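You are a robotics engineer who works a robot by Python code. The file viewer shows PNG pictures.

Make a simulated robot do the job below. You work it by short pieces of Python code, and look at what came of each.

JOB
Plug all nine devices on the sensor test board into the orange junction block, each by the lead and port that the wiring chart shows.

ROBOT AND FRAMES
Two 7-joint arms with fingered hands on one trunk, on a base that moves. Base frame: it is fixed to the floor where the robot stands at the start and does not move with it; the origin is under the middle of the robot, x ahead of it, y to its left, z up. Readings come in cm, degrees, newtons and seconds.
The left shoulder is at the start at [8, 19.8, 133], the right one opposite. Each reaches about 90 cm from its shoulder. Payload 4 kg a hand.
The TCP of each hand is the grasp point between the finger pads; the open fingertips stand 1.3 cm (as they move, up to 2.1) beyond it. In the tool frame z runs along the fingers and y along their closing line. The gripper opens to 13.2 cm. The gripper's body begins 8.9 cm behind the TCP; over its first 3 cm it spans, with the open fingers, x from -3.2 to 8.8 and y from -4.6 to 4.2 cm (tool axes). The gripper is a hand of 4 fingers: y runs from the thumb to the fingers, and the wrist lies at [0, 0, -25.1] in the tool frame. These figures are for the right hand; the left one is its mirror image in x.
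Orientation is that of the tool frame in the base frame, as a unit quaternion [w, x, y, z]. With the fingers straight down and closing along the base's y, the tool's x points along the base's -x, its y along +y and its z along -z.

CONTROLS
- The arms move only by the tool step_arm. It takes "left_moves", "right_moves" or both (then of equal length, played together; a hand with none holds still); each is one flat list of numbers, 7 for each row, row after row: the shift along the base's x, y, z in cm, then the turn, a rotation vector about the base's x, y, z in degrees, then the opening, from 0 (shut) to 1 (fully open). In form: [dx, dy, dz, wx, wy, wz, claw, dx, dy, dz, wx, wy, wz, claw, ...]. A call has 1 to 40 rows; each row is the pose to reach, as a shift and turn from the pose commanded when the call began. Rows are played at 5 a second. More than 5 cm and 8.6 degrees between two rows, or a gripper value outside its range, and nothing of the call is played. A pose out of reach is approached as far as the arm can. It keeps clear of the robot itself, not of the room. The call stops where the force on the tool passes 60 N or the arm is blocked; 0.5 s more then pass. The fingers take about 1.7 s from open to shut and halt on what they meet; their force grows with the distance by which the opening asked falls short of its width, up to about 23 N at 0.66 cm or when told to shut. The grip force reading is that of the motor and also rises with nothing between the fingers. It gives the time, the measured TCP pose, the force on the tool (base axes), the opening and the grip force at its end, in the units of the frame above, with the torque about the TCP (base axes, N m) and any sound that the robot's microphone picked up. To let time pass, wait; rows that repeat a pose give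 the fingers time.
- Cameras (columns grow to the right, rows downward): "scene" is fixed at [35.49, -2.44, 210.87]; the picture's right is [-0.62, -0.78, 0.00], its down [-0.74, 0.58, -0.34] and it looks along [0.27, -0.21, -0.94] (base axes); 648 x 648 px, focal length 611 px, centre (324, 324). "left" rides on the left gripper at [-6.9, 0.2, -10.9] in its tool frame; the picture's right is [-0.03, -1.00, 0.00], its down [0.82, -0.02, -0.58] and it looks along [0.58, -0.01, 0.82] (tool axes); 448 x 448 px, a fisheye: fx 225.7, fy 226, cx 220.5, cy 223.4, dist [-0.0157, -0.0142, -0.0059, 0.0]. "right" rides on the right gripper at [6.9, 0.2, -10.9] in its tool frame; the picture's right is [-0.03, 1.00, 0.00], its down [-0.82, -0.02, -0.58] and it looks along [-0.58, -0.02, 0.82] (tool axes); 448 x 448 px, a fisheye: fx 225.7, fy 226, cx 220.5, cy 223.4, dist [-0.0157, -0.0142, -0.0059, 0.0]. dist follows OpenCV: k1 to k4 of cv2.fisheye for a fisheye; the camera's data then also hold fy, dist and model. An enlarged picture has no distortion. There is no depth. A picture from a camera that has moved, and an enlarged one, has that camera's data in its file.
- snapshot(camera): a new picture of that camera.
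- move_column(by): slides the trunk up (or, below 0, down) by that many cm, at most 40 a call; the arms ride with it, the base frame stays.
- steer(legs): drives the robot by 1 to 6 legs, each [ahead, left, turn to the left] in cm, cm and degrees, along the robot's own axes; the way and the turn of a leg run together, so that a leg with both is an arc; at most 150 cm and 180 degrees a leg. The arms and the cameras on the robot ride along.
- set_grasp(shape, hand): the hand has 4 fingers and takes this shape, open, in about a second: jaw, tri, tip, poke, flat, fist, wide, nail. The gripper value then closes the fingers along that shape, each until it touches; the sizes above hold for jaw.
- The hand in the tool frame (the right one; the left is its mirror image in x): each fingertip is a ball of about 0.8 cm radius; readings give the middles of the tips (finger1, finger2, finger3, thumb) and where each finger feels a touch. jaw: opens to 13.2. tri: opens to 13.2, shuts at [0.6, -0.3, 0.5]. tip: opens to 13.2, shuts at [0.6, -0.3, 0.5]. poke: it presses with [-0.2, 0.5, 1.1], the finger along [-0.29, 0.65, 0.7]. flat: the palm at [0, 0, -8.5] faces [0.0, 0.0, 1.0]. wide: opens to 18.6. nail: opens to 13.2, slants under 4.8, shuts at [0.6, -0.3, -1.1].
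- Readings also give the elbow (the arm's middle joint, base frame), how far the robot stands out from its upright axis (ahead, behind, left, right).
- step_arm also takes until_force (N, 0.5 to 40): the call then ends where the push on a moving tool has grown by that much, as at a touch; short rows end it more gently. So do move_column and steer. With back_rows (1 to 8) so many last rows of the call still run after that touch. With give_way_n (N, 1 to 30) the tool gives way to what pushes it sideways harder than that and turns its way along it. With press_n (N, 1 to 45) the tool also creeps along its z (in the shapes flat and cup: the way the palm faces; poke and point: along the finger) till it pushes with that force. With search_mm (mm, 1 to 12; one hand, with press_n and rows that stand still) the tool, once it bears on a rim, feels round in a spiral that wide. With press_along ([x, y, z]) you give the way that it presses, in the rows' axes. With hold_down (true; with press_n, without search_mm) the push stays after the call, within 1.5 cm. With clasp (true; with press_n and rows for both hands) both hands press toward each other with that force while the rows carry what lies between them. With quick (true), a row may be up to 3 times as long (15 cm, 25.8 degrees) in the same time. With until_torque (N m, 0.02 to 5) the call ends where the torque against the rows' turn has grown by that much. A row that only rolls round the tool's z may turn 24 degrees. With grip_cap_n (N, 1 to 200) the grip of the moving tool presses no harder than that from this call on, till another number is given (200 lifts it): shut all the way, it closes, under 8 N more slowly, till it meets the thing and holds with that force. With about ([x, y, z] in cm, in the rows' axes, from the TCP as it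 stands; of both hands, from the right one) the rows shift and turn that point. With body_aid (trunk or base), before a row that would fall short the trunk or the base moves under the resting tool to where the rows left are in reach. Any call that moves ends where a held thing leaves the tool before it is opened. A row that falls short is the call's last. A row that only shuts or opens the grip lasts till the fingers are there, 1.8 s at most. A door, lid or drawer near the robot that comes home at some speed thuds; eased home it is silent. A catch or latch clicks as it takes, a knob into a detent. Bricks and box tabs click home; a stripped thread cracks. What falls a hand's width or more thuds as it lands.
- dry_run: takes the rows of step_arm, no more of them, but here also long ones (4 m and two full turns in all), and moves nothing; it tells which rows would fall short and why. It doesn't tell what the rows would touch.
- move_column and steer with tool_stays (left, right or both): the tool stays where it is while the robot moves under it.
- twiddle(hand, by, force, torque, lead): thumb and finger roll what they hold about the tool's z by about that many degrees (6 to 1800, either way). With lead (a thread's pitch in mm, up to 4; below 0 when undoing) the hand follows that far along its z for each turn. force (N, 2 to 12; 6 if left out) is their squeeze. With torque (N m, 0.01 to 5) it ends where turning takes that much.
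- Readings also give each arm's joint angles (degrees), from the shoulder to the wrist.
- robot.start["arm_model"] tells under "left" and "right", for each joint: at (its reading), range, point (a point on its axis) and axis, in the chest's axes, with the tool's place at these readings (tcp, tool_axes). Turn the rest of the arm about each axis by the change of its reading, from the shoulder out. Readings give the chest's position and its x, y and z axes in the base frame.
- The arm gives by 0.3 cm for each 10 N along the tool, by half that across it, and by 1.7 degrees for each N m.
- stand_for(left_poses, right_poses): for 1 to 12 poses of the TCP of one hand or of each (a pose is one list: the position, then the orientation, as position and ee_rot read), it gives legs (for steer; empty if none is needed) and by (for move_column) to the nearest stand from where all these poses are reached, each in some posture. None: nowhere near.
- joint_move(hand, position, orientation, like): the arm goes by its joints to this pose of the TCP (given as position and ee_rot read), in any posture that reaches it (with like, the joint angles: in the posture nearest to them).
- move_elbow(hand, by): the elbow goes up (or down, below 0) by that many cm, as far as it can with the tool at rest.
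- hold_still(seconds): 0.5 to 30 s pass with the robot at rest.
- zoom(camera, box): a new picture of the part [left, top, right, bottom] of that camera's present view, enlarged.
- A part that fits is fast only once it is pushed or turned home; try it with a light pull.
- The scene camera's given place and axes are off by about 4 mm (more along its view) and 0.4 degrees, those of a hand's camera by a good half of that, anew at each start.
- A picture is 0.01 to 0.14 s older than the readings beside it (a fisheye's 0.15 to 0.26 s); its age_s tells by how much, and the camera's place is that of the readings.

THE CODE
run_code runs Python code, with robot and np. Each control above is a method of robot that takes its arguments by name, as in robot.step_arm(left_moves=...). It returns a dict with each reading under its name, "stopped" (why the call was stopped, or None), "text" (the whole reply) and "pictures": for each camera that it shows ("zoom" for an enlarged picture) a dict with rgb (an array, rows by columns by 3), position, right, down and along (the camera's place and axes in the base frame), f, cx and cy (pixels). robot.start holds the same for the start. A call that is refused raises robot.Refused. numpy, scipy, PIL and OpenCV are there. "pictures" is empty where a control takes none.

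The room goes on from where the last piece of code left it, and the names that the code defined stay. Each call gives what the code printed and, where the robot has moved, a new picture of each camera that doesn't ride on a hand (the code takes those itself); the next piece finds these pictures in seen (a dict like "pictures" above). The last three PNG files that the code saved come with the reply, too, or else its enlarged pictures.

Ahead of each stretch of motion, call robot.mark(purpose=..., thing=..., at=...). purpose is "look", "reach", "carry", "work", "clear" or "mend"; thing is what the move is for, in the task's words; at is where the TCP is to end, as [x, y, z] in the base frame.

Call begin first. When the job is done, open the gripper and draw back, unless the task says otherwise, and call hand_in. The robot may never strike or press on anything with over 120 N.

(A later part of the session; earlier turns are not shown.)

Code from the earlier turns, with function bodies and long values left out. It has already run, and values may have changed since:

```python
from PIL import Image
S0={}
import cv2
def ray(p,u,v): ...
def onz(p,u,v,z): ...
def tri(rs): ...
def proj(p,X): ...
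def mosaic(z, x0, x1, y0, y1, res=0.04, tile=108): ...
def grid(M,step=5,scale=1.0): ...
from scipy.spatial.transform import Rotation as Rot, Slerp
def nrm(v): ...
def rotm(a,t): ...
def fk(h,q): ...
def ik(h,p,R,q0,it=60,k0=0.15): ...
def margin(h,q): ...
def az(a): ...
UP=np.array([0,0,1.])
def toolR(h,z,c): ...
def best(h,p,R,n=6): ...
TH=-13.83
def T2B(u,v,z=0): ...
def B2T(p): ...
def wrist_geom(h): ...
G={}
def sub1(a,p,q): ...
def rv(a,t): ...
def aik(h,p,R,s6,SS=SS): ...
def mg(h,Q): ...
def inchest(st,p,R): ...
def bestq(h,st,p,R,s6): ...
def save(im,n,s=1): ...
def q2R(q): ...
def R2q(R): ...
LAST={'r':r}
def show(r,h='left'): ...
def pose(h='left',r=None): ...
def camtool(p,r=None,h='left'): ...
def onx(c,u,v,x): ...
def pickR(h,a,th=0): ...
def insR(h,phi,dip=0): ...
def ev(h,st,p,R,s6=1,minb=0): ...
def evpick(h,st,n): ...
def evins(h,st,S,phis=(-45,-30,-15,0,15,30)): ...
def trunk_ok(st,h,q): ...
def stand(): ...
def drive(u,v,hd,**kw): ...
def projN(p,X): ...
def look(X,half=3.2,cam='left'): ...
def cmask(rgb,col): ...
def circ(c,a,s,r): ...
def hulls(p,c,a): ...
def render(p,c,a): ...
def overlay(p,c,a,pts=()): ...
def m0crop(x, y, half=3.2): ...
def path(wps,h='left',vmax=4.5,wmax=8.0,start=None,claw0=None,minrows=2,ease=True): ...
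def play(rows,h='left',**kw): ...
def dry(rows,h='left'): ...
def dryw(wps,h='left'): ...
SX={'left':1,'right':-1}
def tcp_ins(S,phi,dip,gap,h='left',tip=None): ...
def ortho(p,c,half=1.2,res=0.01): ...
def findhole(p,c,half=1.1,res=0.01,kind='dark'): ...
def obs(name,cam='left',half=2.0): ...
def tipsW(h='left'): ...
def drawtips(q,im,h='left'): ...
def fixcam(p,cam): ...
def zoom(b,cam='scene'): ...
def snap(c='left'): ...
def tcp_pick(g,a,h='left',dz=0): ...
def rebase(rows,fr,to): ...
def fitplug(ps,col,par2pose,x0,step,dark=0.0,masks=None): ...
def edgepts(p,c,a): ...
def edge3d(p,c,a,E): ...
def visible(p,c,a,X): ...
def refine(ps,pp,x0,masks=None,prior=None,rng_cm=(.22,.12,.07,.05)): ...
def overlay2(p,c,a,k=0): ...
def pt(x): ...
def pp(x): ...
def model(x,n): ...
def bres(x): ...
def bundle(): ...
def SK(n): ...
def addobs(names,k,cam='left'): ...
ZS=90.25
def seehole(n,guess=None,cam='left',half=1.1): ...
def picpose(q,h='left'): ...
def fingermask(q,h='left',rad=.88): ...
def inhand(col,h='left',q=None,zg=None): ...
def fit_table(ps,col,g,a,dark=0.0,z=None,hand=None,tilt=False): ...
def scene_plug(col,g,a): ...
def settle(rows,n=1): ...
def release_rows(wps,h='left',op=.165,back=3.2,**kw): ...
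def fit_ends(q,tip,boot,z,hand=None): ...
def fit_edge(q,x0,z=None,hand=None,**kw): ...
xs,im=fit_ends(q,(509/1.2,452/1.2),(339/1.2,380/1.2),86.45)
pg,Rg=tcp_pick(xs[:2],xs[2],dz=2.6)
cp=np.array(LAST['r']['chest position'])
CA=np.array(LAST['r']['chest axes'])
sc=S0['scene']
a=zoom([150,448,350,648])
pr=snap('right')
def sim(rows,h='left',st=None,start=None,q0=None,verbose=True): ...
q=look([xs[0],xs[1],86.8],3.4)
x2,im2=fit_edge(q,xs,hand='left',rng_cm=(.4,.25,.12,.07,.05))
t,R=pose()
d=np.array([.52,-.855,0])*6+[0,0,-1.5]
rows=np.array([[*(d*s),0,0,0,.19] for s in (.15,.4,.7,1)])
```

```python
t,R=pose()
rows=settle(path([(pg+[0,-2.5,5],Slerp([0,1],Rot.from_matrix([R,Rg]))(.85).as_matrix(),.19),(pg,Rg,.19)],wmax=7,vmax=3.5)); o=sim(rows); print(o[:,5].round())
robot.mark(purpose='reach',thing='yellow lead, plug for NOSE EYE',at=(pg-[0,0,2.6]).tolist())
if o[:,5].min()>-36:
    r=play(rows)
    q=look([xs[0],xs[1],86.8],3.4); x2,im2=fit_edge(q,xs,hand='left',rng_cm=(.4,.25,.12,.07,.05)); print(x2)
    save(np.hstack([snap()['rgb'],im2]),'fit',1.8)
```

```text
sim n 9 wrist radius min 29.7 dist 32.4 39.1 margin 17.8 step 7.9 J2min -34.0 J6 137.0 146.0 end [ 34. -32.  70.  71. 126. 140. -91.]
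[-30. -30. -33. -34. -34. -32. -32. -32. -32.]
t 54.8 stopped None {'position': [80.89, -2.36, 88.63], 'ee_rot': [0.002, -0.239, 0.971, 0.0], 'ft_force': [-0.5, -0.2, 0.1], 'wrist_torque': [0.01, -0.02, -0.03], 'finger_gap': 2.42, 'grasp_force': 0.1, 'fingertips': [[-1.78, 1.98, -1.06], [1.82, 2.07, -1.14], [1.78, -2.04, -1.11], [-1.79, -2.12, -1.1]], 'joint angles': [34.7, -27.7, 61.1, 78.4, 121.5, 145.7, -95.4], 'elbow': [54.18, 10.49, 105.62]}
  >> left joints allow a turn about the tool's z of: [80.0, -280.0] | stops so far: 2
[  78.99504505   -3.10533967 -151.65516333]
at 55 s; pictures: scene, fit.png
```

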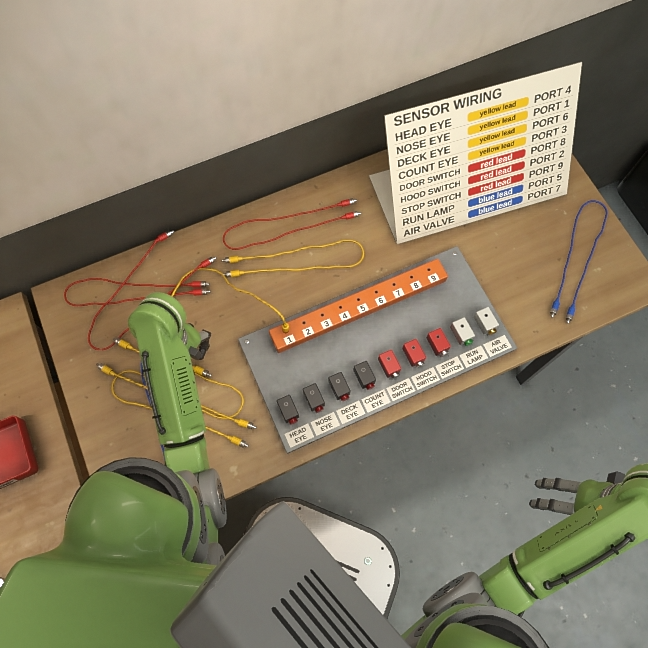

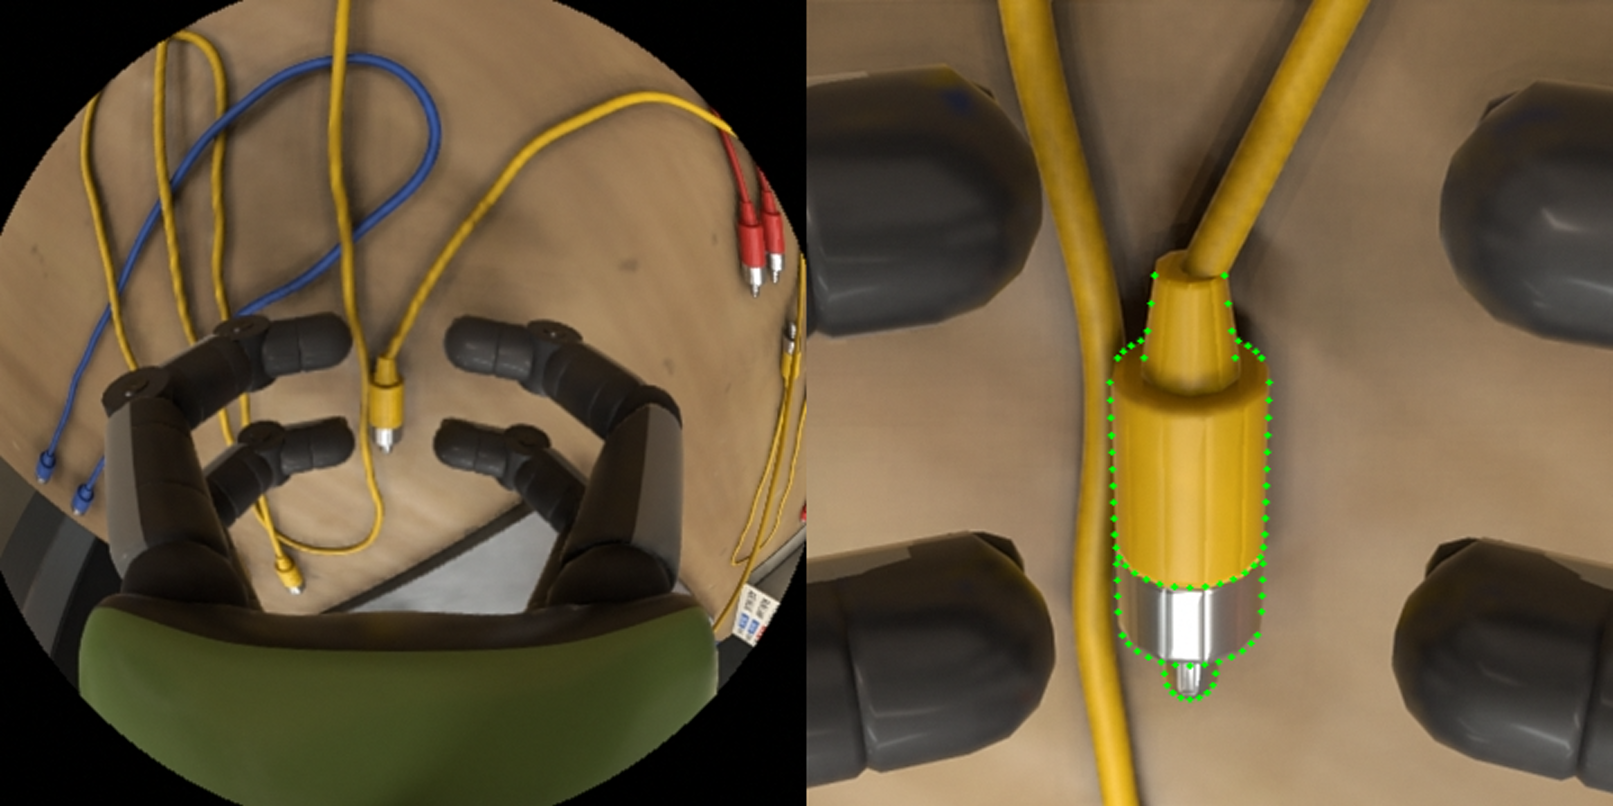

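```python
ZN=86.2; GS=.15
def tcp_pick(g,a,h='left',dz=0):
    R=pickR(h,a); return np.array([g[0],g[1],ZN+dz])-GS*az(a)-R@np.array([1.8*SX[h],0,0]),R
def absrows(pts,h='left'):
    t,R=pose(h); return np.array([[*(np.array(p)-t),*np.degrees(Rot.from_matrix(Rr@R.T).as_rotvec()),c] for p,Rr,c in pts])
p0,R0=tcp_pick(x2[:2],x2[2]); yv=R0[:,1]
rows=absrows([(p0+[0,0,1.6],R0,.185),(p0-.3*yv+[0,0,.75],R0,.185),(p0-1.1*yv+[0,0,.62],R0,.185),(p0-2.0*yv+[0,0,.58],R0,.185),(p0-2.75*yv+[0,0,.5],R0,.185),(p0-2.75*yv+[0,0,.5],R0,.185),(p0-2.0*yv+[0,0,.7],R0,.185),(p0-2.0*yv+[0,0,.7],R0,.185)])
r=play(rows)
g=x2[:2]-1.9*yv[:2]; q=look([*g,86.8],3.2); x3,o=fit_table([q],'Y',g,x2[2],hand='left'); print(x3)
save(np.hstack([snap()['rgb'],o[0]]),'fit',1.8)
```

```text
t 56.6 stopped None {'position': [81.72, -3.92, 86.79], 'ee_rot': [-0.002, -0.244, 0.97, -0.002], 'ft_force': [0.3, -0.8, 1.1], 'wrist_torque': [0.02, 0.01, 0.04], 'finger_gap': 2.46, 'grasp_force': 0.0, 'fingertips': [[-1.78, 1.98, -1.06], [1.82, 2.07, -1.14], [1.78, -2.04, -1.11], [-1.79, -2.12, -1.1]], 'joint angles': [33.2, -22.7, 55.4, 77.1, 125.1, 141.7, -90.1], 'elbow': [54.81, 9.7, 105.15]}
  >> left joints allow a turn about the tool's z of: [90.0, -280.0] | stops so far: 2
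[  79.57450016   -4.38527606 -159.36201369]
at 57 s; pictures: scene, fit.png
```

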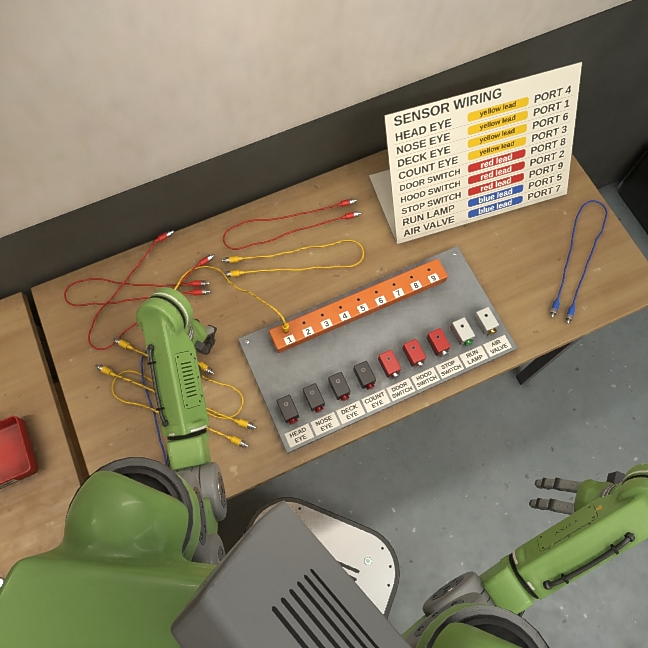

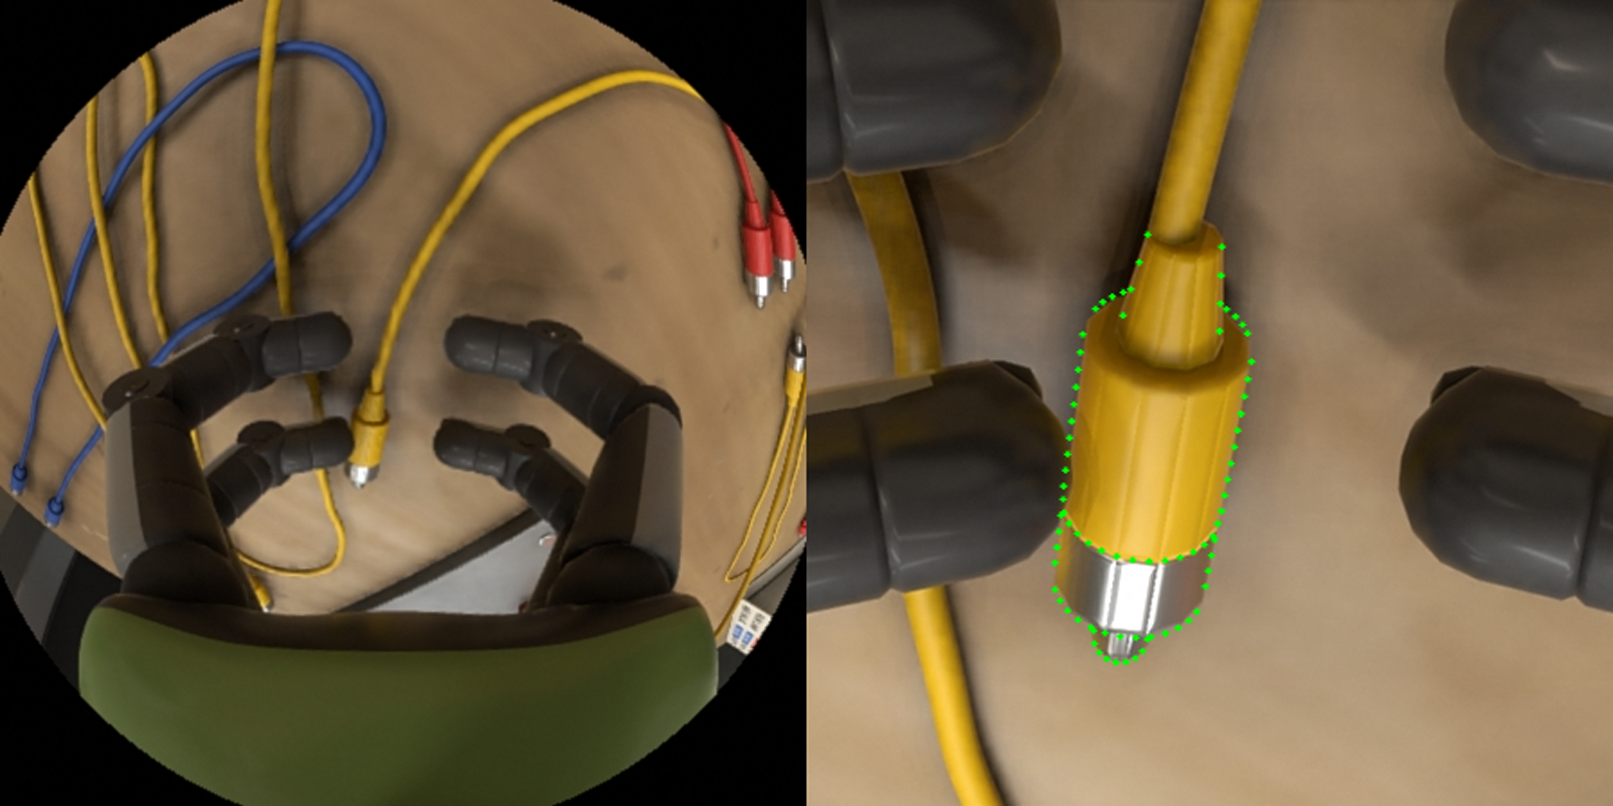

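```python
def grasp(x,h='left',off=0.,op=.175,zn=0.,lift=True):
    p0,R0=tcp_pick(x[:2],x[2],h); p0=p0+off*R0[:,1]+zn*UP; t,R=pose(h); hgt=t[2]-p0[2]
    pts=[]
    if hgt>2.0: pts.append((p0+[0,0,hgt-.6],R0,op))
    if hgt>1.2: pts.append((p0+[0,0,1.0],R0,op))
    pts+=[(p0+[0,0,.4],R0,op),(p0+[0,0,.03],R0,op)]
    rows=absrows(pts,h)
    if np.linalg.norm(rows[0,3:6])>7: rows=np.r_[[np.r_[rows[0,:6]*.5,op]],rows]
    r=play(rows,h)
    if r['stopped']: return r
    r=play([[0,0,0,0,0,0,op],[0,0,0,0,0,0,0]],h,press_n=3,grip_cap_n=5)
    return r
r=grasp(x3,off=-.25,op=.16)
IH=inhand('Y'); print(IH['x'],IH['rms'])
save(np.hstack([snap()['rgb'],IH['im']]),'fit',1.8)
t,R=pose(); lift=(t+[0,0,2.4],R,0)
for phi in (0,15,30):
    p2,R2_=tcp_ins(SK('D2'),phi,0,1.0,tip=IH['tip']); sl=Slerp([0,1],Rot.from_matrix([R,R2_]))
    rows=path([lift,(t+[-3,-8,9],sl(.12).as_matrix(),0),(p2+[5,-3,4],sl(.6).as_matrix(),0),(p2,R2_,0)]); print(phi); sim(rows)
```

```text
t 57.9 stopped None {'position': [81.5, -3.86, 86.33], 'ee_rot': [0.0, -0.181, 0.983, 0.001], 'ft_force': [-0.1, 0.6, -0.6], 'wrist_torque': [0.02, -0.01, 0.01], 'finger_gap': 1.94, 'grasp_force': 0.1, 'fingertips': [[-1.77, 1.83, -1.08], [1.77, 1.75, -1.18], [1.81, -1.76, -1.11], [-1.87, -1.87, -1.08]], 'joint angles': [32.8, -23.3, 55.7, 76.4, 126.0, 140.0, -95.8], 'elbow': [54.6, 9.76, 105.11]}
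  >> left joints allow a turn about the tool's z of: [90.0, -280.0] | stops so far: 2
t 59.6 stopped None {'position': [81.48, -3.95, 86.17], 'ee_rot': [0.0, -0.183, 0.983, 0.001], 'ft_force': [0.3, 0.0, 1.1], 'mean force': [-0.08, 0.08, 0.4], 'wrist_torque': [0.0, 0.02, 0.0], 'finger_gap': 0.01, 'grasp_force': 5.1, 'fingertips': [[-1.88, 0.49, -0.9], [1.77, 1.35, -1.11], [1.73, -1.23, -1.13], [-1.79, -0.67, -0.89]], 'touch': [None, [1.86, 0.7, -0.86], [1.79, -0.55, -0.79], None], 'joint angles': [32.9, -23.2, 55.4, 76.5, 126.3, 139.6, -95.5], 'elbow': [54.84, 9.8, 105.16]}
  >> left joints allow a turn about the tool's z of: [90.0, -280.0] | stops so far: 2
[ 2.63443971  0.05370544 -3.87971898  1.01482069] 0.007936088168359421
0
sim n 16 wrist radius min 29.1 dist 34.3 46.4 margin 19.4 step 9.8 J2min -33.0 J6 131.0 145.0 end [-59. -31.  44.  71.  43. 132. -44.]
15
sim n 15 wrist radius min 33.7 dist 35.9 50.3 margin 10.5 step 10.5 J2min -31.0 J6 141.0 153.0 end [-55. -27.  71.  31.  33. 153. -48.]
30
sim n 15 wrist radius min 34.9 dist 37.1 54.2 margin -21.2 step 16.9 J2min -31.0 J6 141.0 175.0 end [-50.  -3.  80. -19.  26. 175. -48.]
at 60 s; pictures: scene, fit.png
```

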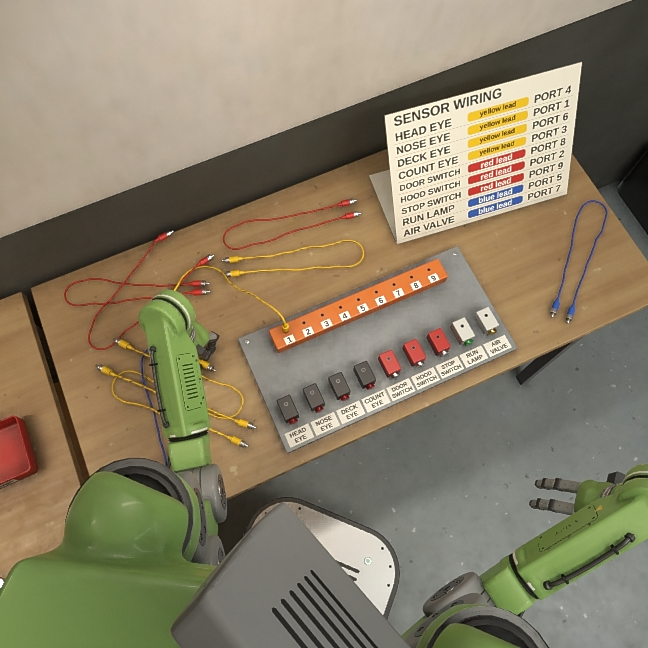

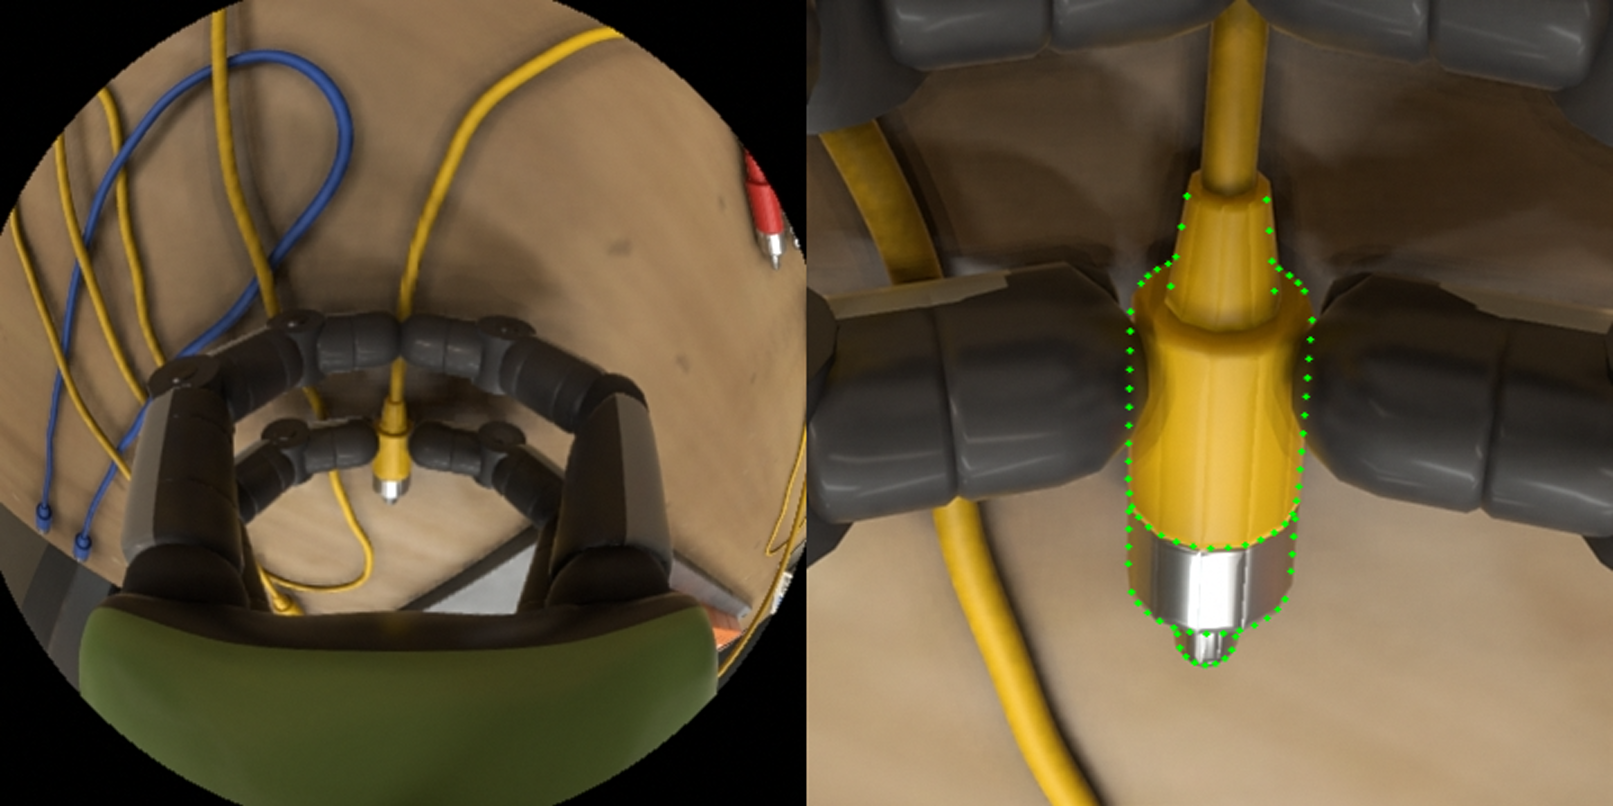

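```python
def inhand(col,h='left',q=None,x0=None):
    t,R=pose(h); ft=np.array(LAST['r'][h+'_fingertips']); m=(ft[1]+ft[2])/2; sx=SX[h]; hg=(ft[1,1]-ft[2,1])/2
    zg=float(np.clip(.58-.877+np.sqrt(max(1.45**2-hg**2,0.1)),.2,.75))
    q=q or look(t+R@(m+[0.6*sx,0,.6]),3.0,h); mk=[fingermask(q,h)]; t,R=picpose(q,h)
    def pt(x):
        a=nrm([sx,np.tan(np.radians(x[3])),np.tan(np.radians(x[2]))]); g=np.array([1.8*sx,x[1],-1.135+x[4]]); return g+a*x[0],a
    def pp(x): c,a=pt(x); return t+R@c,R@a
    y=fitplug([q],col,lambda y:pp([y[0],y[1],0,y[2],zg]),[2.3,m[1],0],[.4,.2,4],masks=mk) if x0 is None else [x0[0]-.04,x0[1],x0[3]]
    x=refine([q],pp,[y[0]+.04,y[1],0,y[2],zg],mk,prior=lambda x:np.array([(x[4]-zg)*.12]*25+[(x[2]+.5)*.002]*10))
    c,a=pt(x); return dict(x=x,c=c,a=a,tip=c+.95*a,tipW=t+R@(c+.95*a),aW=R@a,q=q,im=overlay2(q,*pp(x)),rms=LAST['rms'],zg=zg)
IH=inhand('Y'); print(IH['x'],IH['zg'],IH['tip'])
def insR2(phi,a,h='left',dip=0.):
    R=insR(h,TH+phi,0); aw=R@a; ax=np.cross(aw,-UP); R=rotm(nrm(ax),np.arcsin(np.linalg.norm(ax)))@R if np.linalg.norm(ax)>1e-6 else R
    d=np.degrees(-np.arcsin(R[2,2]))
    if d<dip: R=rotm(nrm(np.cross(R[:,2],-UP)),np.radians(dip-d))@R
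    return R
def carry_rows(n,phi,IH,mid,gap=.9,h='left',dip=0.,**kw):
    t,R=pose(h); R2=insR2(phi,IH['a'],h,dip); S=SK(n).copy(); S[2]=ZS; p2=S+gap*UP-R2@IH['tip']; sl=Slerp([0,1],Rot.from_matrix([R,R2]))
    r0=np.array([[0,0,z,0,0,0,0] for z in (.6,1.4,2.6)]); p0=t+[0,0,2.6]
    wps=[(np.array(p,float),sl(s).as_matrix(),0) for p,s in mid(t,p2)]+[(p2,R2,0)]
    rows=settle(np.r_[r0,rebase(path(wps,h,start=(p0,R),claw0=0,**kw),(p0,R),(t,R))])
    return rows,p2
rows,p2=carry_rows('D2',4,IH,lambda t,p2:[(t+[-3,-7,9],.12),(p2+[5,-2,4],.62)]); o=sim(rows); dry(rows)
robot.mark(purpose='carry',thing='yellow lead, plug for NOSE EYE',at=p2.tolist())
r=play(rows)
def aim(n,col,h='left'):
    IH=inhand(col,h); H,sc,im=seehole(n,cam=h); d=H-IH['tipW']
    print('inhand',IH['x'].round(2),'zg',round(IH['zg'],2),'rms',round(IH['rms'],3),'tilt',IH['aW'].round(3),'hole-model',(H-SK(n)).round(2),round(sc,2),'d',d.round(2))
    save(np.hstack([snap(h)['rgb'],IH['im'],cv2.resize(im,(448,448))]),'fit',1.25); return IH,H,d
IH,H,d=aim('D2','Y')
```

```text
[2.48695407 0.06450267 0.10235631 0.38369611 0.37264957] 0.3651178142898738 [ 5.23687152  0.08751892 -0.75621061]
sim n 19 wrist radius min 30.6 dist 33.8 47.5 margin 19.5 step 9.8 J2min -35.0 J6 136.0 143.0 end [-58. -29.  49.  64.  40. 138. -45.]
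dry 19 every row is in reach
left fingertips at the last pose, as now bent (base frame): [[59.7, -18.1, 98.1], [59.6, -17.3, 94.5], [59.2, -19.8, 94.5], [59.4, -19.3, 98.1]]
t 64.1 stopped None {'position': [60.59, -18.74, 96.31], 'ee_rot': [0.704, 0.062, 0.705, -0.059], 'ft_force': [-0.3, -0.1, -0.1], 'wrist_torque': [-0.06, 0.03, 0.04], 'finger_gap': 0.01, 'grasp_force': 4.3, 'fingertips': [[-1.77, 0.51, -1.02], [1.83, 1.18, -1.09], [1.73, -1.23, -1.13], [-1.76, -0.67, -1.01]], 'touch': [None, [1.77, 0.75, -0.66], [1.84, -0.63, -0.76], None], 'joint angles': [-58.1, -30.1, 48.4, 65.2, 39.5, 138.3, -46.1], 'elbow': [49.82, 12.2, 103.16]}
  >> left joints allow a turn about the tool's z of: [140.0, -220.0] | stops so far: 2
inhand [2.49 0.03 1.57 1.48 0.54] zg 0.51 rms 0.004 tilt [ 0.031  0.024 -0.999] hole-model [0.18 0.18 0.04] 0.64 d [-0.25  0.23 -0.83]
at 65 s; pictures: scene, fit.png
```

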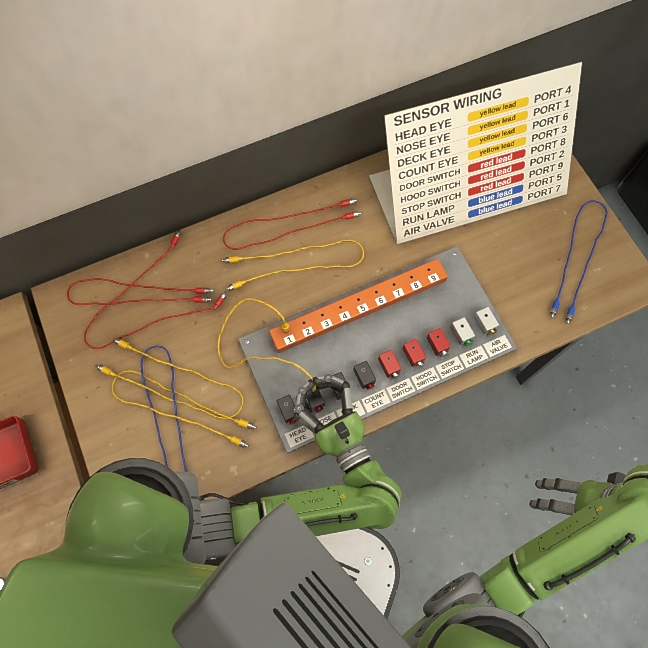

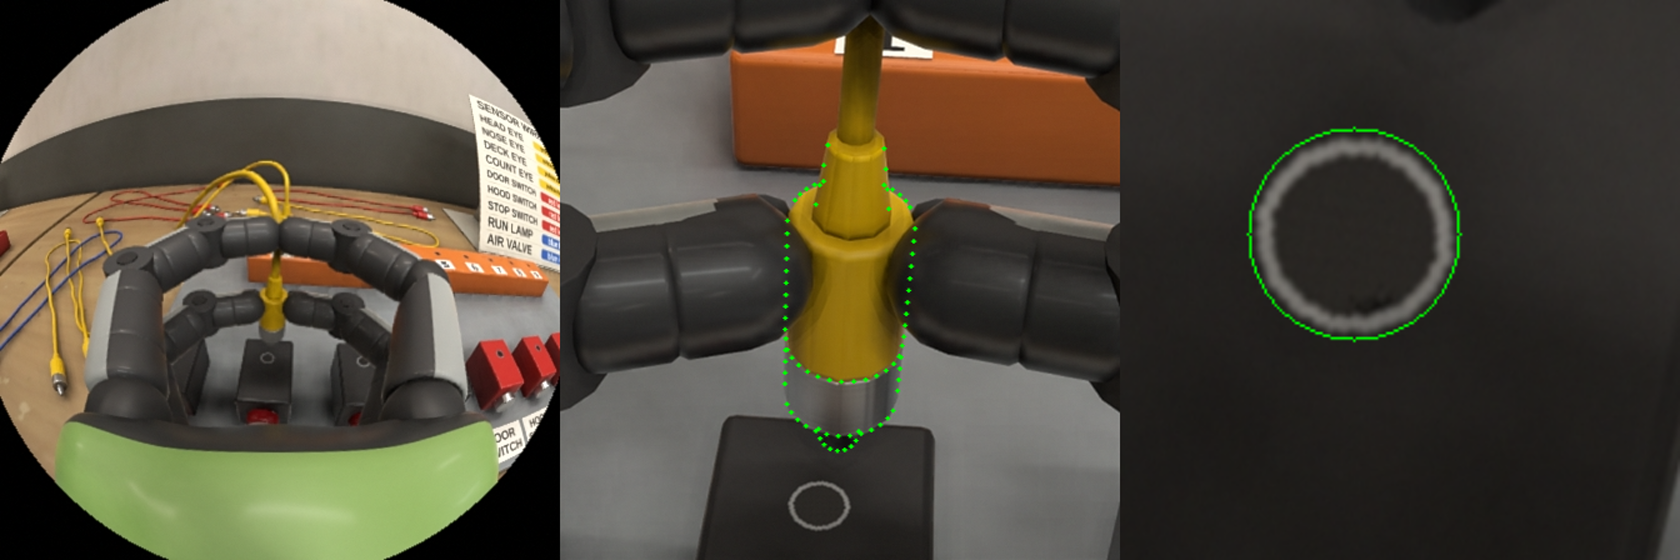

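```python
def insert(n,IH,d,h='left',dip=0.):
    t,R=pose(h); aw=IH['aW']; w=np.cross(aw,-UP)*.8; Rn=Rot.from_rotvec(w).as_matrix()@R
    dp=np.degrees(-np.arcsin(Rn[2,2]))
    if dp<dip-.3: Rn=rotm(nrm(np.cross(Rn[:,2],-UP)),np.radians(dip-.3-dp))@Rn
    sh=R@IH['tip']-Rn@IH['tip']; w=np.degrees(Rot.from_matrix(Rn@R.T).as_rotvec()); gap=-d[2]; dx=sh+[d[0],d[1],0]
    robot.mark(purpose='work',thing='plug into '+NAME[n],at=(t+dx-[0,0,gap+.95]).tolist())
    zs=[max(gap-.55,0)]+list(np.arange(gap-.3,gap+1.0,.17))
    r=play([[*(dx-[0,0,z]),*w,0] for z in zs],h,until_force=4,grip_cap_n=9)
    dep=t[2]+sh[2]-gap-r[h+'_position'][2]; print('depth',round(dep,2))
    if 'snap' in r['text']: return True
    if dep<.22: return False
    r=play([[0,0,-z,0,0,0,0] for z in np.arange(.2,1.05-dep+.95,.17)],h,until_force=12,grip_cap_n=13)
    print('depth',round(t[2]+sh[2]-gap-r[h+'_position'][2],2))
    return 'snap' in r['text']
NAME={f'P{i}':f'port {i}' for i in range(1,10)}; NAME.update({f'D{i+1}':s for i,s in enumerate(['HEAD EYE','NOSE EYE','DECK EYE','COUNT EYE','DOOR SWITCH','HOOD SWITCH','STOP SWITCH','RUN LAMP','AIR VALVE'])})
ok=insert('D2',IH,d); print(ok)
IH2=inhand('Y',x0=IH['x']); print(IH2['x'].round(2),IH2['tipW']-H,IH2['aW']); save(IH2['q']['rgb'],'fit',1.3)
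M1=mosaic(86.4,55,120,-60,25); Image.fromarray(grid(M1,5,0.7)).save('map.png')
```

```text
t 66.9 stopped stopped in row 8 (left hand): the force on the tool changed by as much as was asked; the commanded pose now lies on the row's line, as far along as the tool got {'position': [60.42, -18.48, 95.18], 'ee_rot': [0.697, 0.055, 0.712, -0.069], 'ft_force': [-0.2, 1.6, -0.2], 'wrist_torque': [0.05, 0.01, -0.04], 'finger_gap': 0.01, 'grasp_force': 9.0, 'fingertips': [[-1.77, 0.51, -1.02], [1.83, 1.18, -1.09], [1.83, -1.1, -1.05], [-1.76, -0.67, -1.01]], 'touch': [None, [1.89, 0.73, -0.63], [1.72, -0.68, -0.61], None], 'joint angles': [-58.5, -29.7, 47.3, 64.9, 40.5, 138.9, -43.6], 'elbow': [50.12, 12.23, 103.24]}
  >> left joints allow a turn about the tool's z of: [140.0, -220.0] | stops so far: 2 | stopped in row 8 (left hand): the force on the tool changed by as much as was asked; the commanded pose now lies on the row's line, as far along as the tool got
depth 0.29
t 69.1 stopped None {'position': [60.26, -18.48, 93.89], 'ee_rot': [0.699, 0.053, 0.71, -0.069], 'ft_force': [1.2, 0.9, 8.4], 'wrist_torque': [0.08, -0.02, -0.02], 'finger_gap': 0.01, 'grasp_force': 12.9, 'fingertips': [[-1.78, 0.34, -1.01], [1.74, 1.31, -0.92], [1.83, -1.1, -1.05], [-1.82, -0.44, -1.01]], 'touch': [None, [1.99, 0.8, -0.38], [1.9, -0.61, -0.43], None], 'joint angles': [-58.6, -27.9, 45.3, 62.9, 41.2, 138.6, -41.1], 'elbow': [49.74, 11.9, 102.53]}
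  >> left joints allow a turn about the tool's z of: [150.0, -220.0] | stops so far: 2
depth 1.58
False
[ 2.27  0.08 -2.49  1.93  0.5 ] [-0.35125592 -0.00562083 -1.38267064] [-0.05382731  0.01923411 -0.998365  ]
at 69 s; pictures: scene, fit.png, map.png
```

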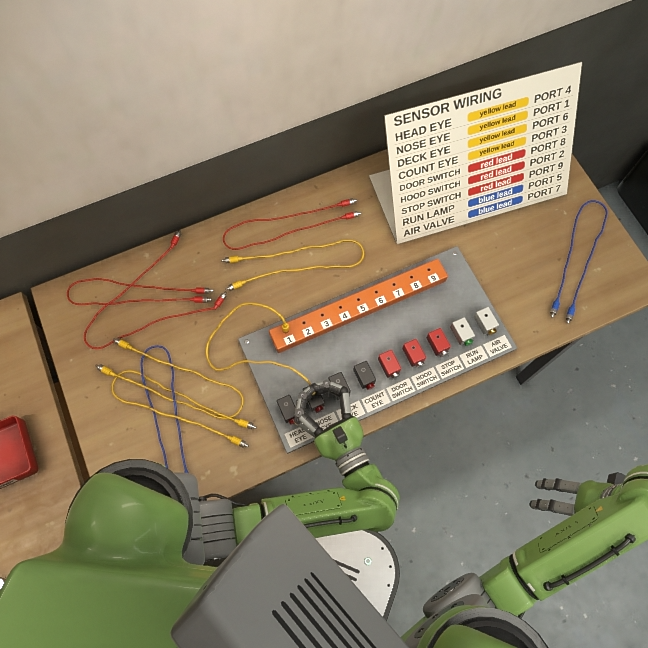

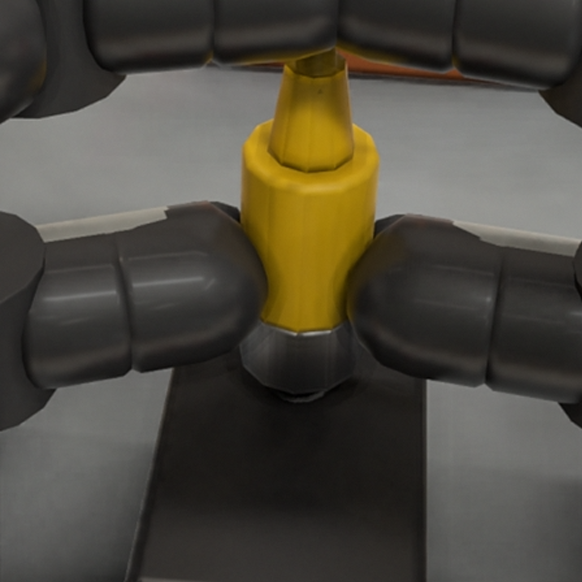

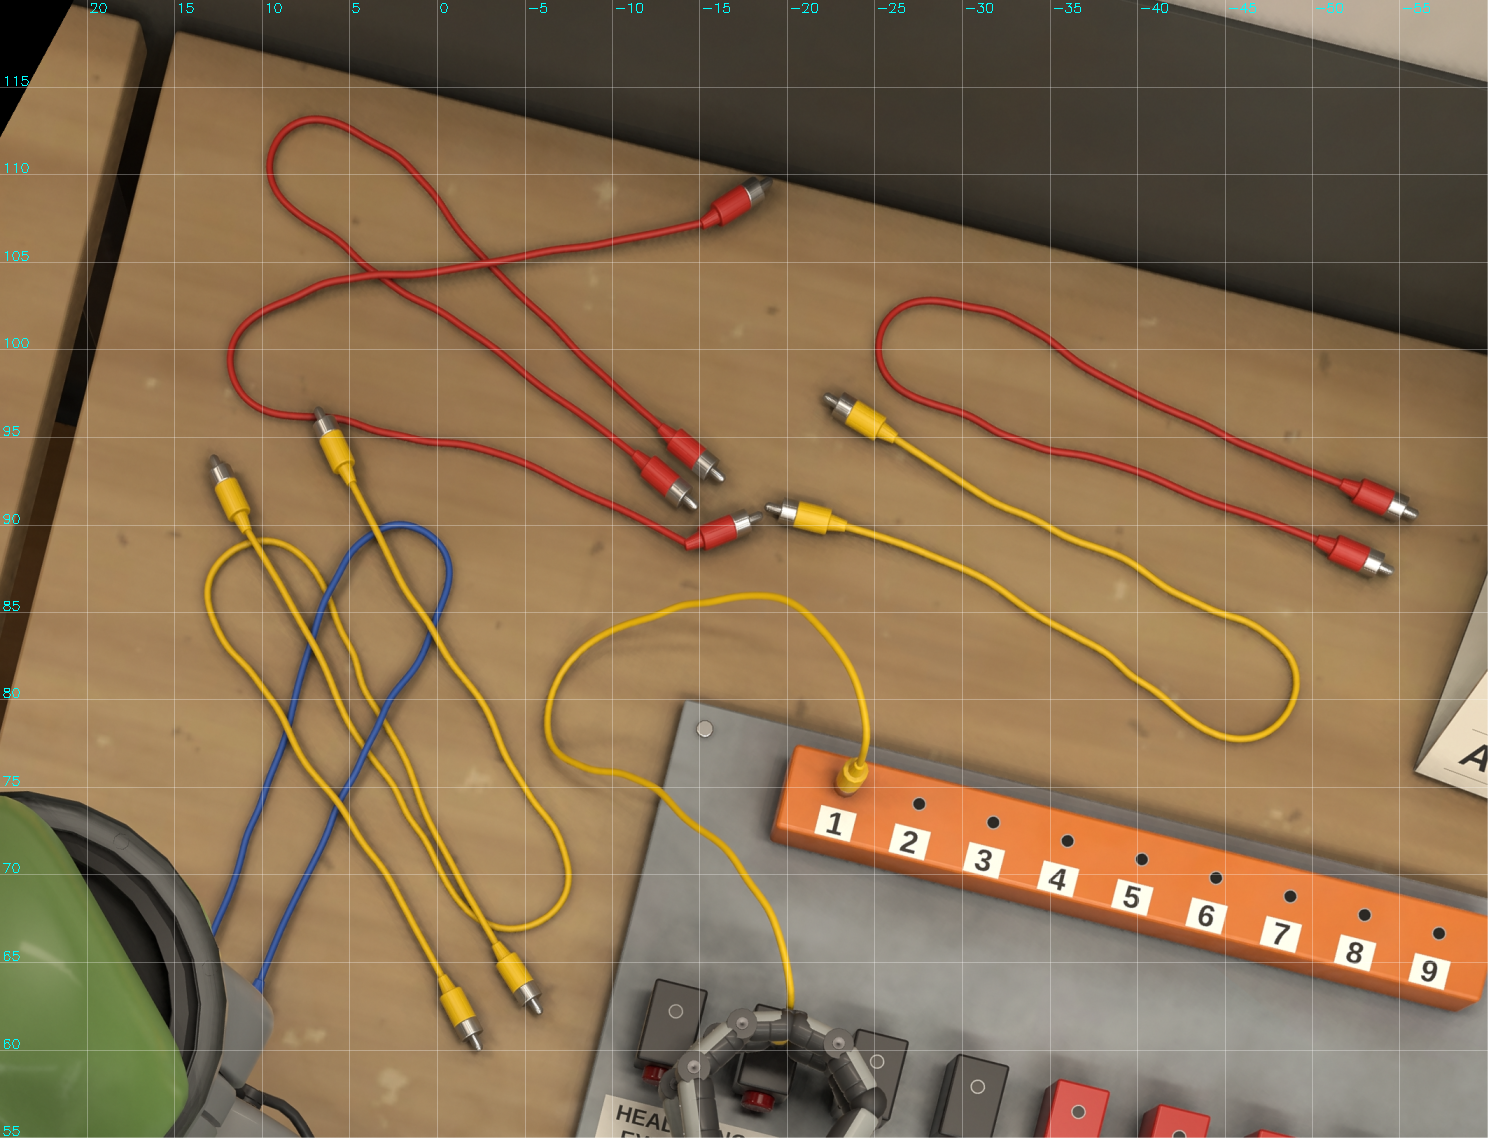

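```python
IH2=inhand('Y'); print(IH2['x'].round(2),IH2['tipW']-H,IH2['aW'],IH2['rms']); q2=look(H+[0,0,2],4,'scene')
save(np.hstack([IH2['im'],cv2.resize(q2['rgb'],(448,448))]),'fit',1.8)
```

```text
[1.45 0.12 3.16 1.47 0.53] [-0.03746296 -0.04434935 -0.5645818 ] [ 0.04183013 -0.00602778 -0.99910655] 0.007327366473383795
at 69 s; pictures: fit.png
```

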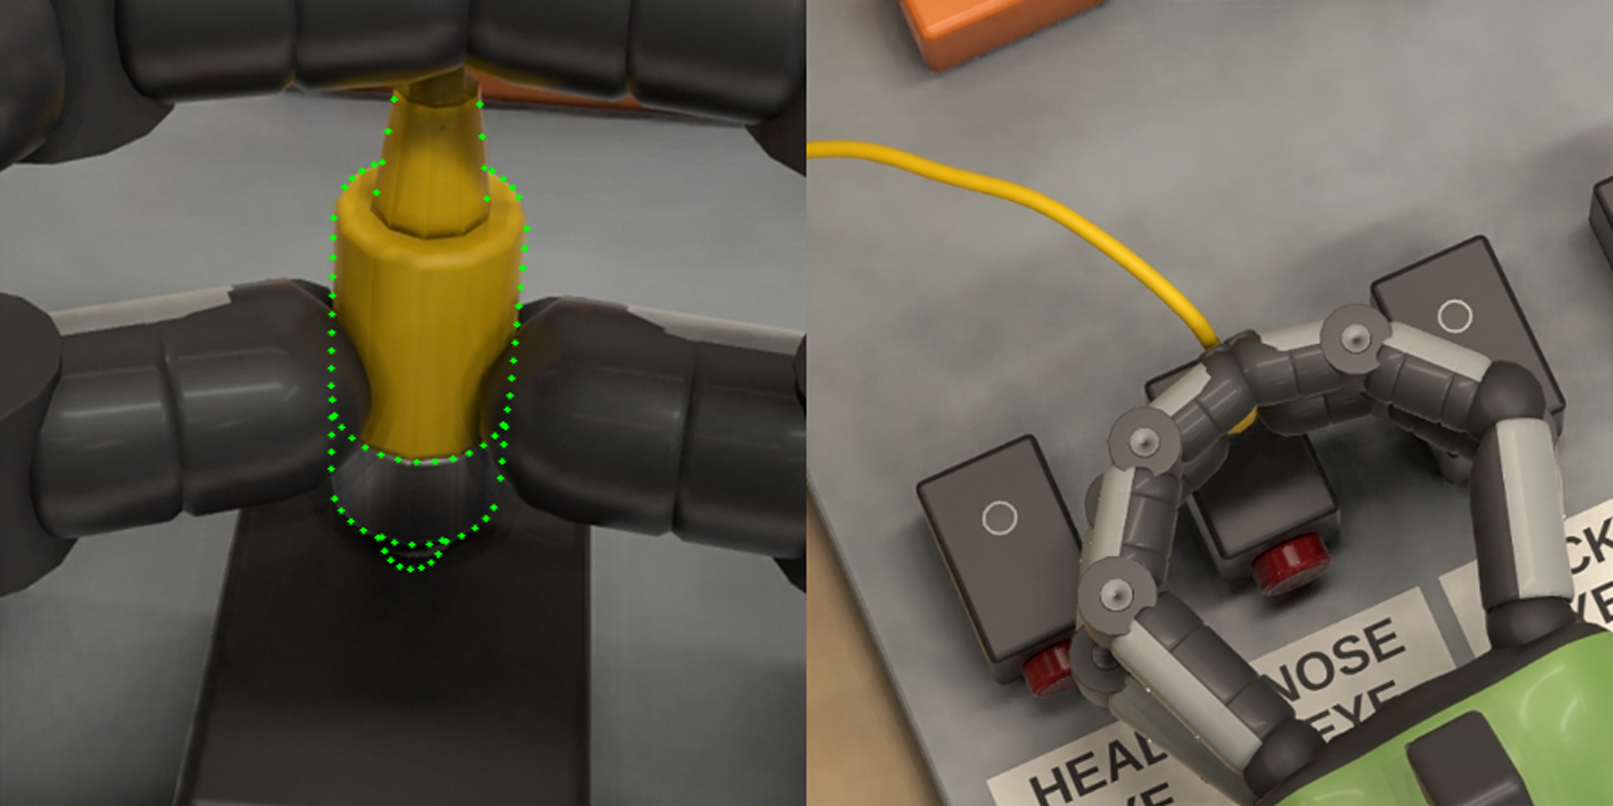

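```python
r=play([[0,0,0,0,0,0,0]]+[[0,0,-z,0,0,0,0] for z in (.15,.35,.55,.75,.9)],until_force=10,grip_cap_n=22)
IH2=inhand('Y'); print(IH2['x'].round(2),IH2['tipW']-H,IH2['aW'],IH2['rms'])
save(IH2['q']['rgb'],'fit',1.6)
```

```text
t 71.2 stopped stopped in row 6 (left hand): the force on the tool changed by as much as was asked; the commanded pose now lies on the row's line, as far along as the tool got {'position': [60.22, -18.44, 93.39], 'ee_rot': [0.697, 0.055, 0.712, -0.069], 'ft_force': [0.1, -0.4, 1.2], 'wrist_torque': [0.04, 0.01, 0.04], 'finger_gap': 0.01, 'grasp_force': 21.7, 'fingertips': [[-1.78, 0.34, -1.01], [1.74, 1.31, -0.92], [1.83, -1.1, -1.05], [-1.83, -0.48, -1.13]], 'touch': [None, [1.94, 0.79, -0.32], [1.9, -0.56, -0.57], None], 'joint angles': [-58.6, -27.5, 44.9, 62.5, 41.7, 138.5, -40.5], 'elbow': [49.62, 11.77, 102.84]}
  >> left joints allow a turn about the tool's z of: [150.0, -220.0] | heard: snap | stops so far: 2 | stopped in row 6 (left hand): the force on the tool changed by as much as was asked; the commanded pose now lies on the row's line, as far along as the tool got
[1.44 0.15 2.5  1.36 0.53] [-0.04844749 -0.01162131 -0.91832417] [ 0.02524944 -0.00329023 -0.99967577] 0.006001394339032735
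at 71 s; pictures: scene, fit.png
```

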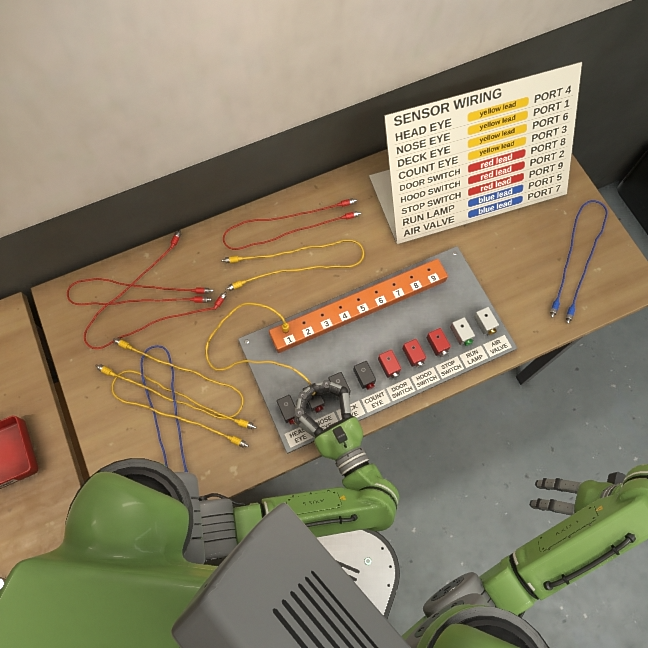

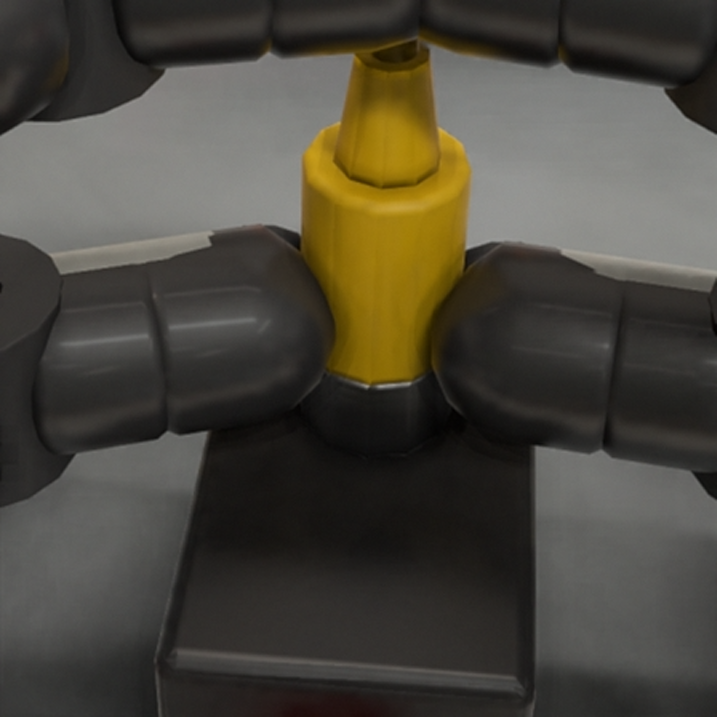

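```python
SCO=np.array([-.25,.3])
def scene_plug(col,g,a,half=4,**kw):
    q=look([g[0],g[1],86.4],half,'scene'); x,im=fit_edge(q,[g[0],g[1],a],86.45,rng_cm=(.4,.25,.12,.07,.05)); x[:2]+=SCO; return x,im
def release(n,h='left',op=.15,back=3.0):
    t,R=pose(h); z=R[:,2]
    robot.mark(purpose='clear',thing='plug in '+NAME[n],at=(t-back*z).tolist())
    return play([[0,0,0,0,0,0,op],[*(-z*.5),0,0,0,op],[*(-z*1.6+[0,0,.2]),0,0,0,op],[*(-z*back+[0,0,1.0]),0,0,0,op]],h)
def reach_rows(xs,mid,h='left',op=.175,dz=2.6,start=None,turn=None,**kw):
    t,R=start or pose(h); pg,Rg=tcp_pick(xs[:2],xs[2],h,dz=dz); sl=Slerp([0,1],Rot.from_matrix([R,Rg]))
    f=(lambda s:sl(s).as_matrix()) if turn is None else turn
    return settle(path([(np.array(p,float),f(s),op) for p,s in mid(t,pg)]+[(pg,Rg,op)],h,start=(t,R),**kw)),pg
def after_release(h='left',back=3.0):
    t,R=pose(h); return t-R[:,2]*back+[0,0,1.0],R
xs,im=scene_plug('R',(89.55,-15.9),-69); print(xs); save(im,'sc')
st0=after_release()
rows,pg=reach_rows(xs,lambda t,pg:[(t+[2,-4,6],.1),(np.array([77,-28,105]),.55),(pg+[0,-1.5,9],.95)],start=st0); o=sim(rows,start=st0); print(o[:,0].round(),o[:,5].round(),o[:,10].round())
```

```text
[ 89.22238093 -15.52755075 -67.76122324]
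sim n 22 wrist radius min 33.0 dist 47.5 51.6 margin 13.7 step 10.3 J2min -27.0 J6 130.0 150.0 end [ 26.  -1.  60.  44. 133. 130.  10.]
[33. 36. 39. 41. 42. 44. 46. 47. 49. 50. 51. 51. 50. 49. 49. 48. 48. 47.
 47. 47. 47. 47.] [-27. -24. -21. -19. -14. -11.  -6.  -1.   3.   8.  11.  12.  11.   8.
   6.   4.   2.   0.  -1.  -1.  -1.  -1.] [-49. -50. -49. -44. -42. -37. -35. -31. -27. -24. -22. -19. -17. -12.
 -12.  -9.  -6.  -2.   4.   8.  10.  10.]
at 71 s; pictures: sc.png
```

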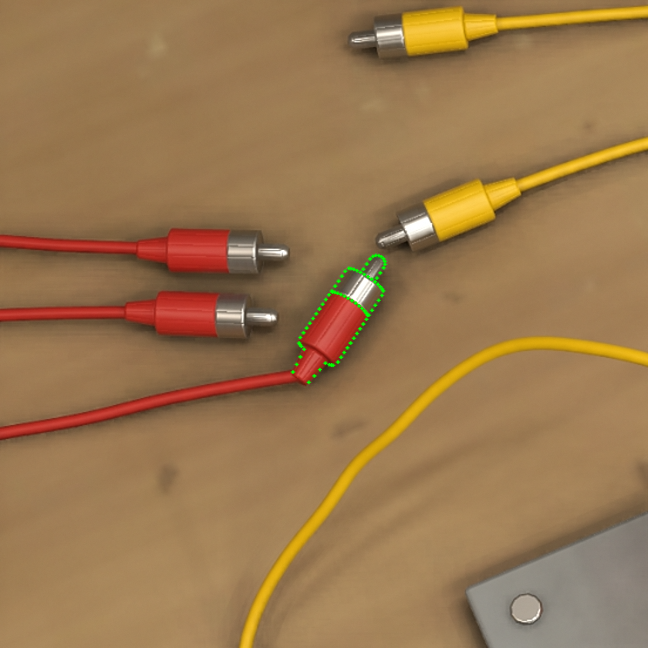

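```python
def topview(c,half=8,cam='scene',res=.025,z=86.45):
    q=look([c[0],c[1],z],half*1.45,cam); off=np.r_[SCO,0] if cam=='scene' else np.zeros(3)
    n=int(half/res); g=np.arange(-n,n+1)*res; X,Y=np.meshgrid(c[0]-g,c[1]-g,indexing='ij')
    uv=projN(q,np.stack([X,Y,np.full_like(X,z)],-1)-off).astype(np.float32)
    return dict(img=cv2.remap(q['rgb'],uv[...,0],uv[...,1],cv2.INTER_CUBIC),c=np.array(c[:2]),n=n,res=res)
def foot(T,xs,op=.175,off=0,col=(0,255,255),im=None):
    im=T['img'].copy() if im is None else im; p,R=tcp_pick(xs[:2],xs[2]); p=p+off*R[:,1]; w=op*6.6+.8
    f=lambda X:(int(T['n']+(T['c'][1]-X[1])/T['res']),int(T['n']+(T['c'][0]-X[0])/T['res']))
    for sx in(1.8,-1.8):
        for s in(1,-1):
            for ys,th in(((w-.7,w+.5),2),((w+.5,w+2.2),1)):
                cv2.polylines(im,[np.array([f(p+R@[sx+a,s*b,0]) for a,b in((-.75,ys[0]),(.75,ys[0]),(.75,ys[1]),(-.75,ys[1]))])],True,col,th)
    return im
T=topview(xs,7)
save(np.hstack([foot(T,xs),foot(T,[xs[0],xs[1],-84],op=.19),foot(T,[xs[0],xs[1],-84],op=.19,off=1.0)]),'fit')
```

```text
at 71 s; pictures: fit.png
```

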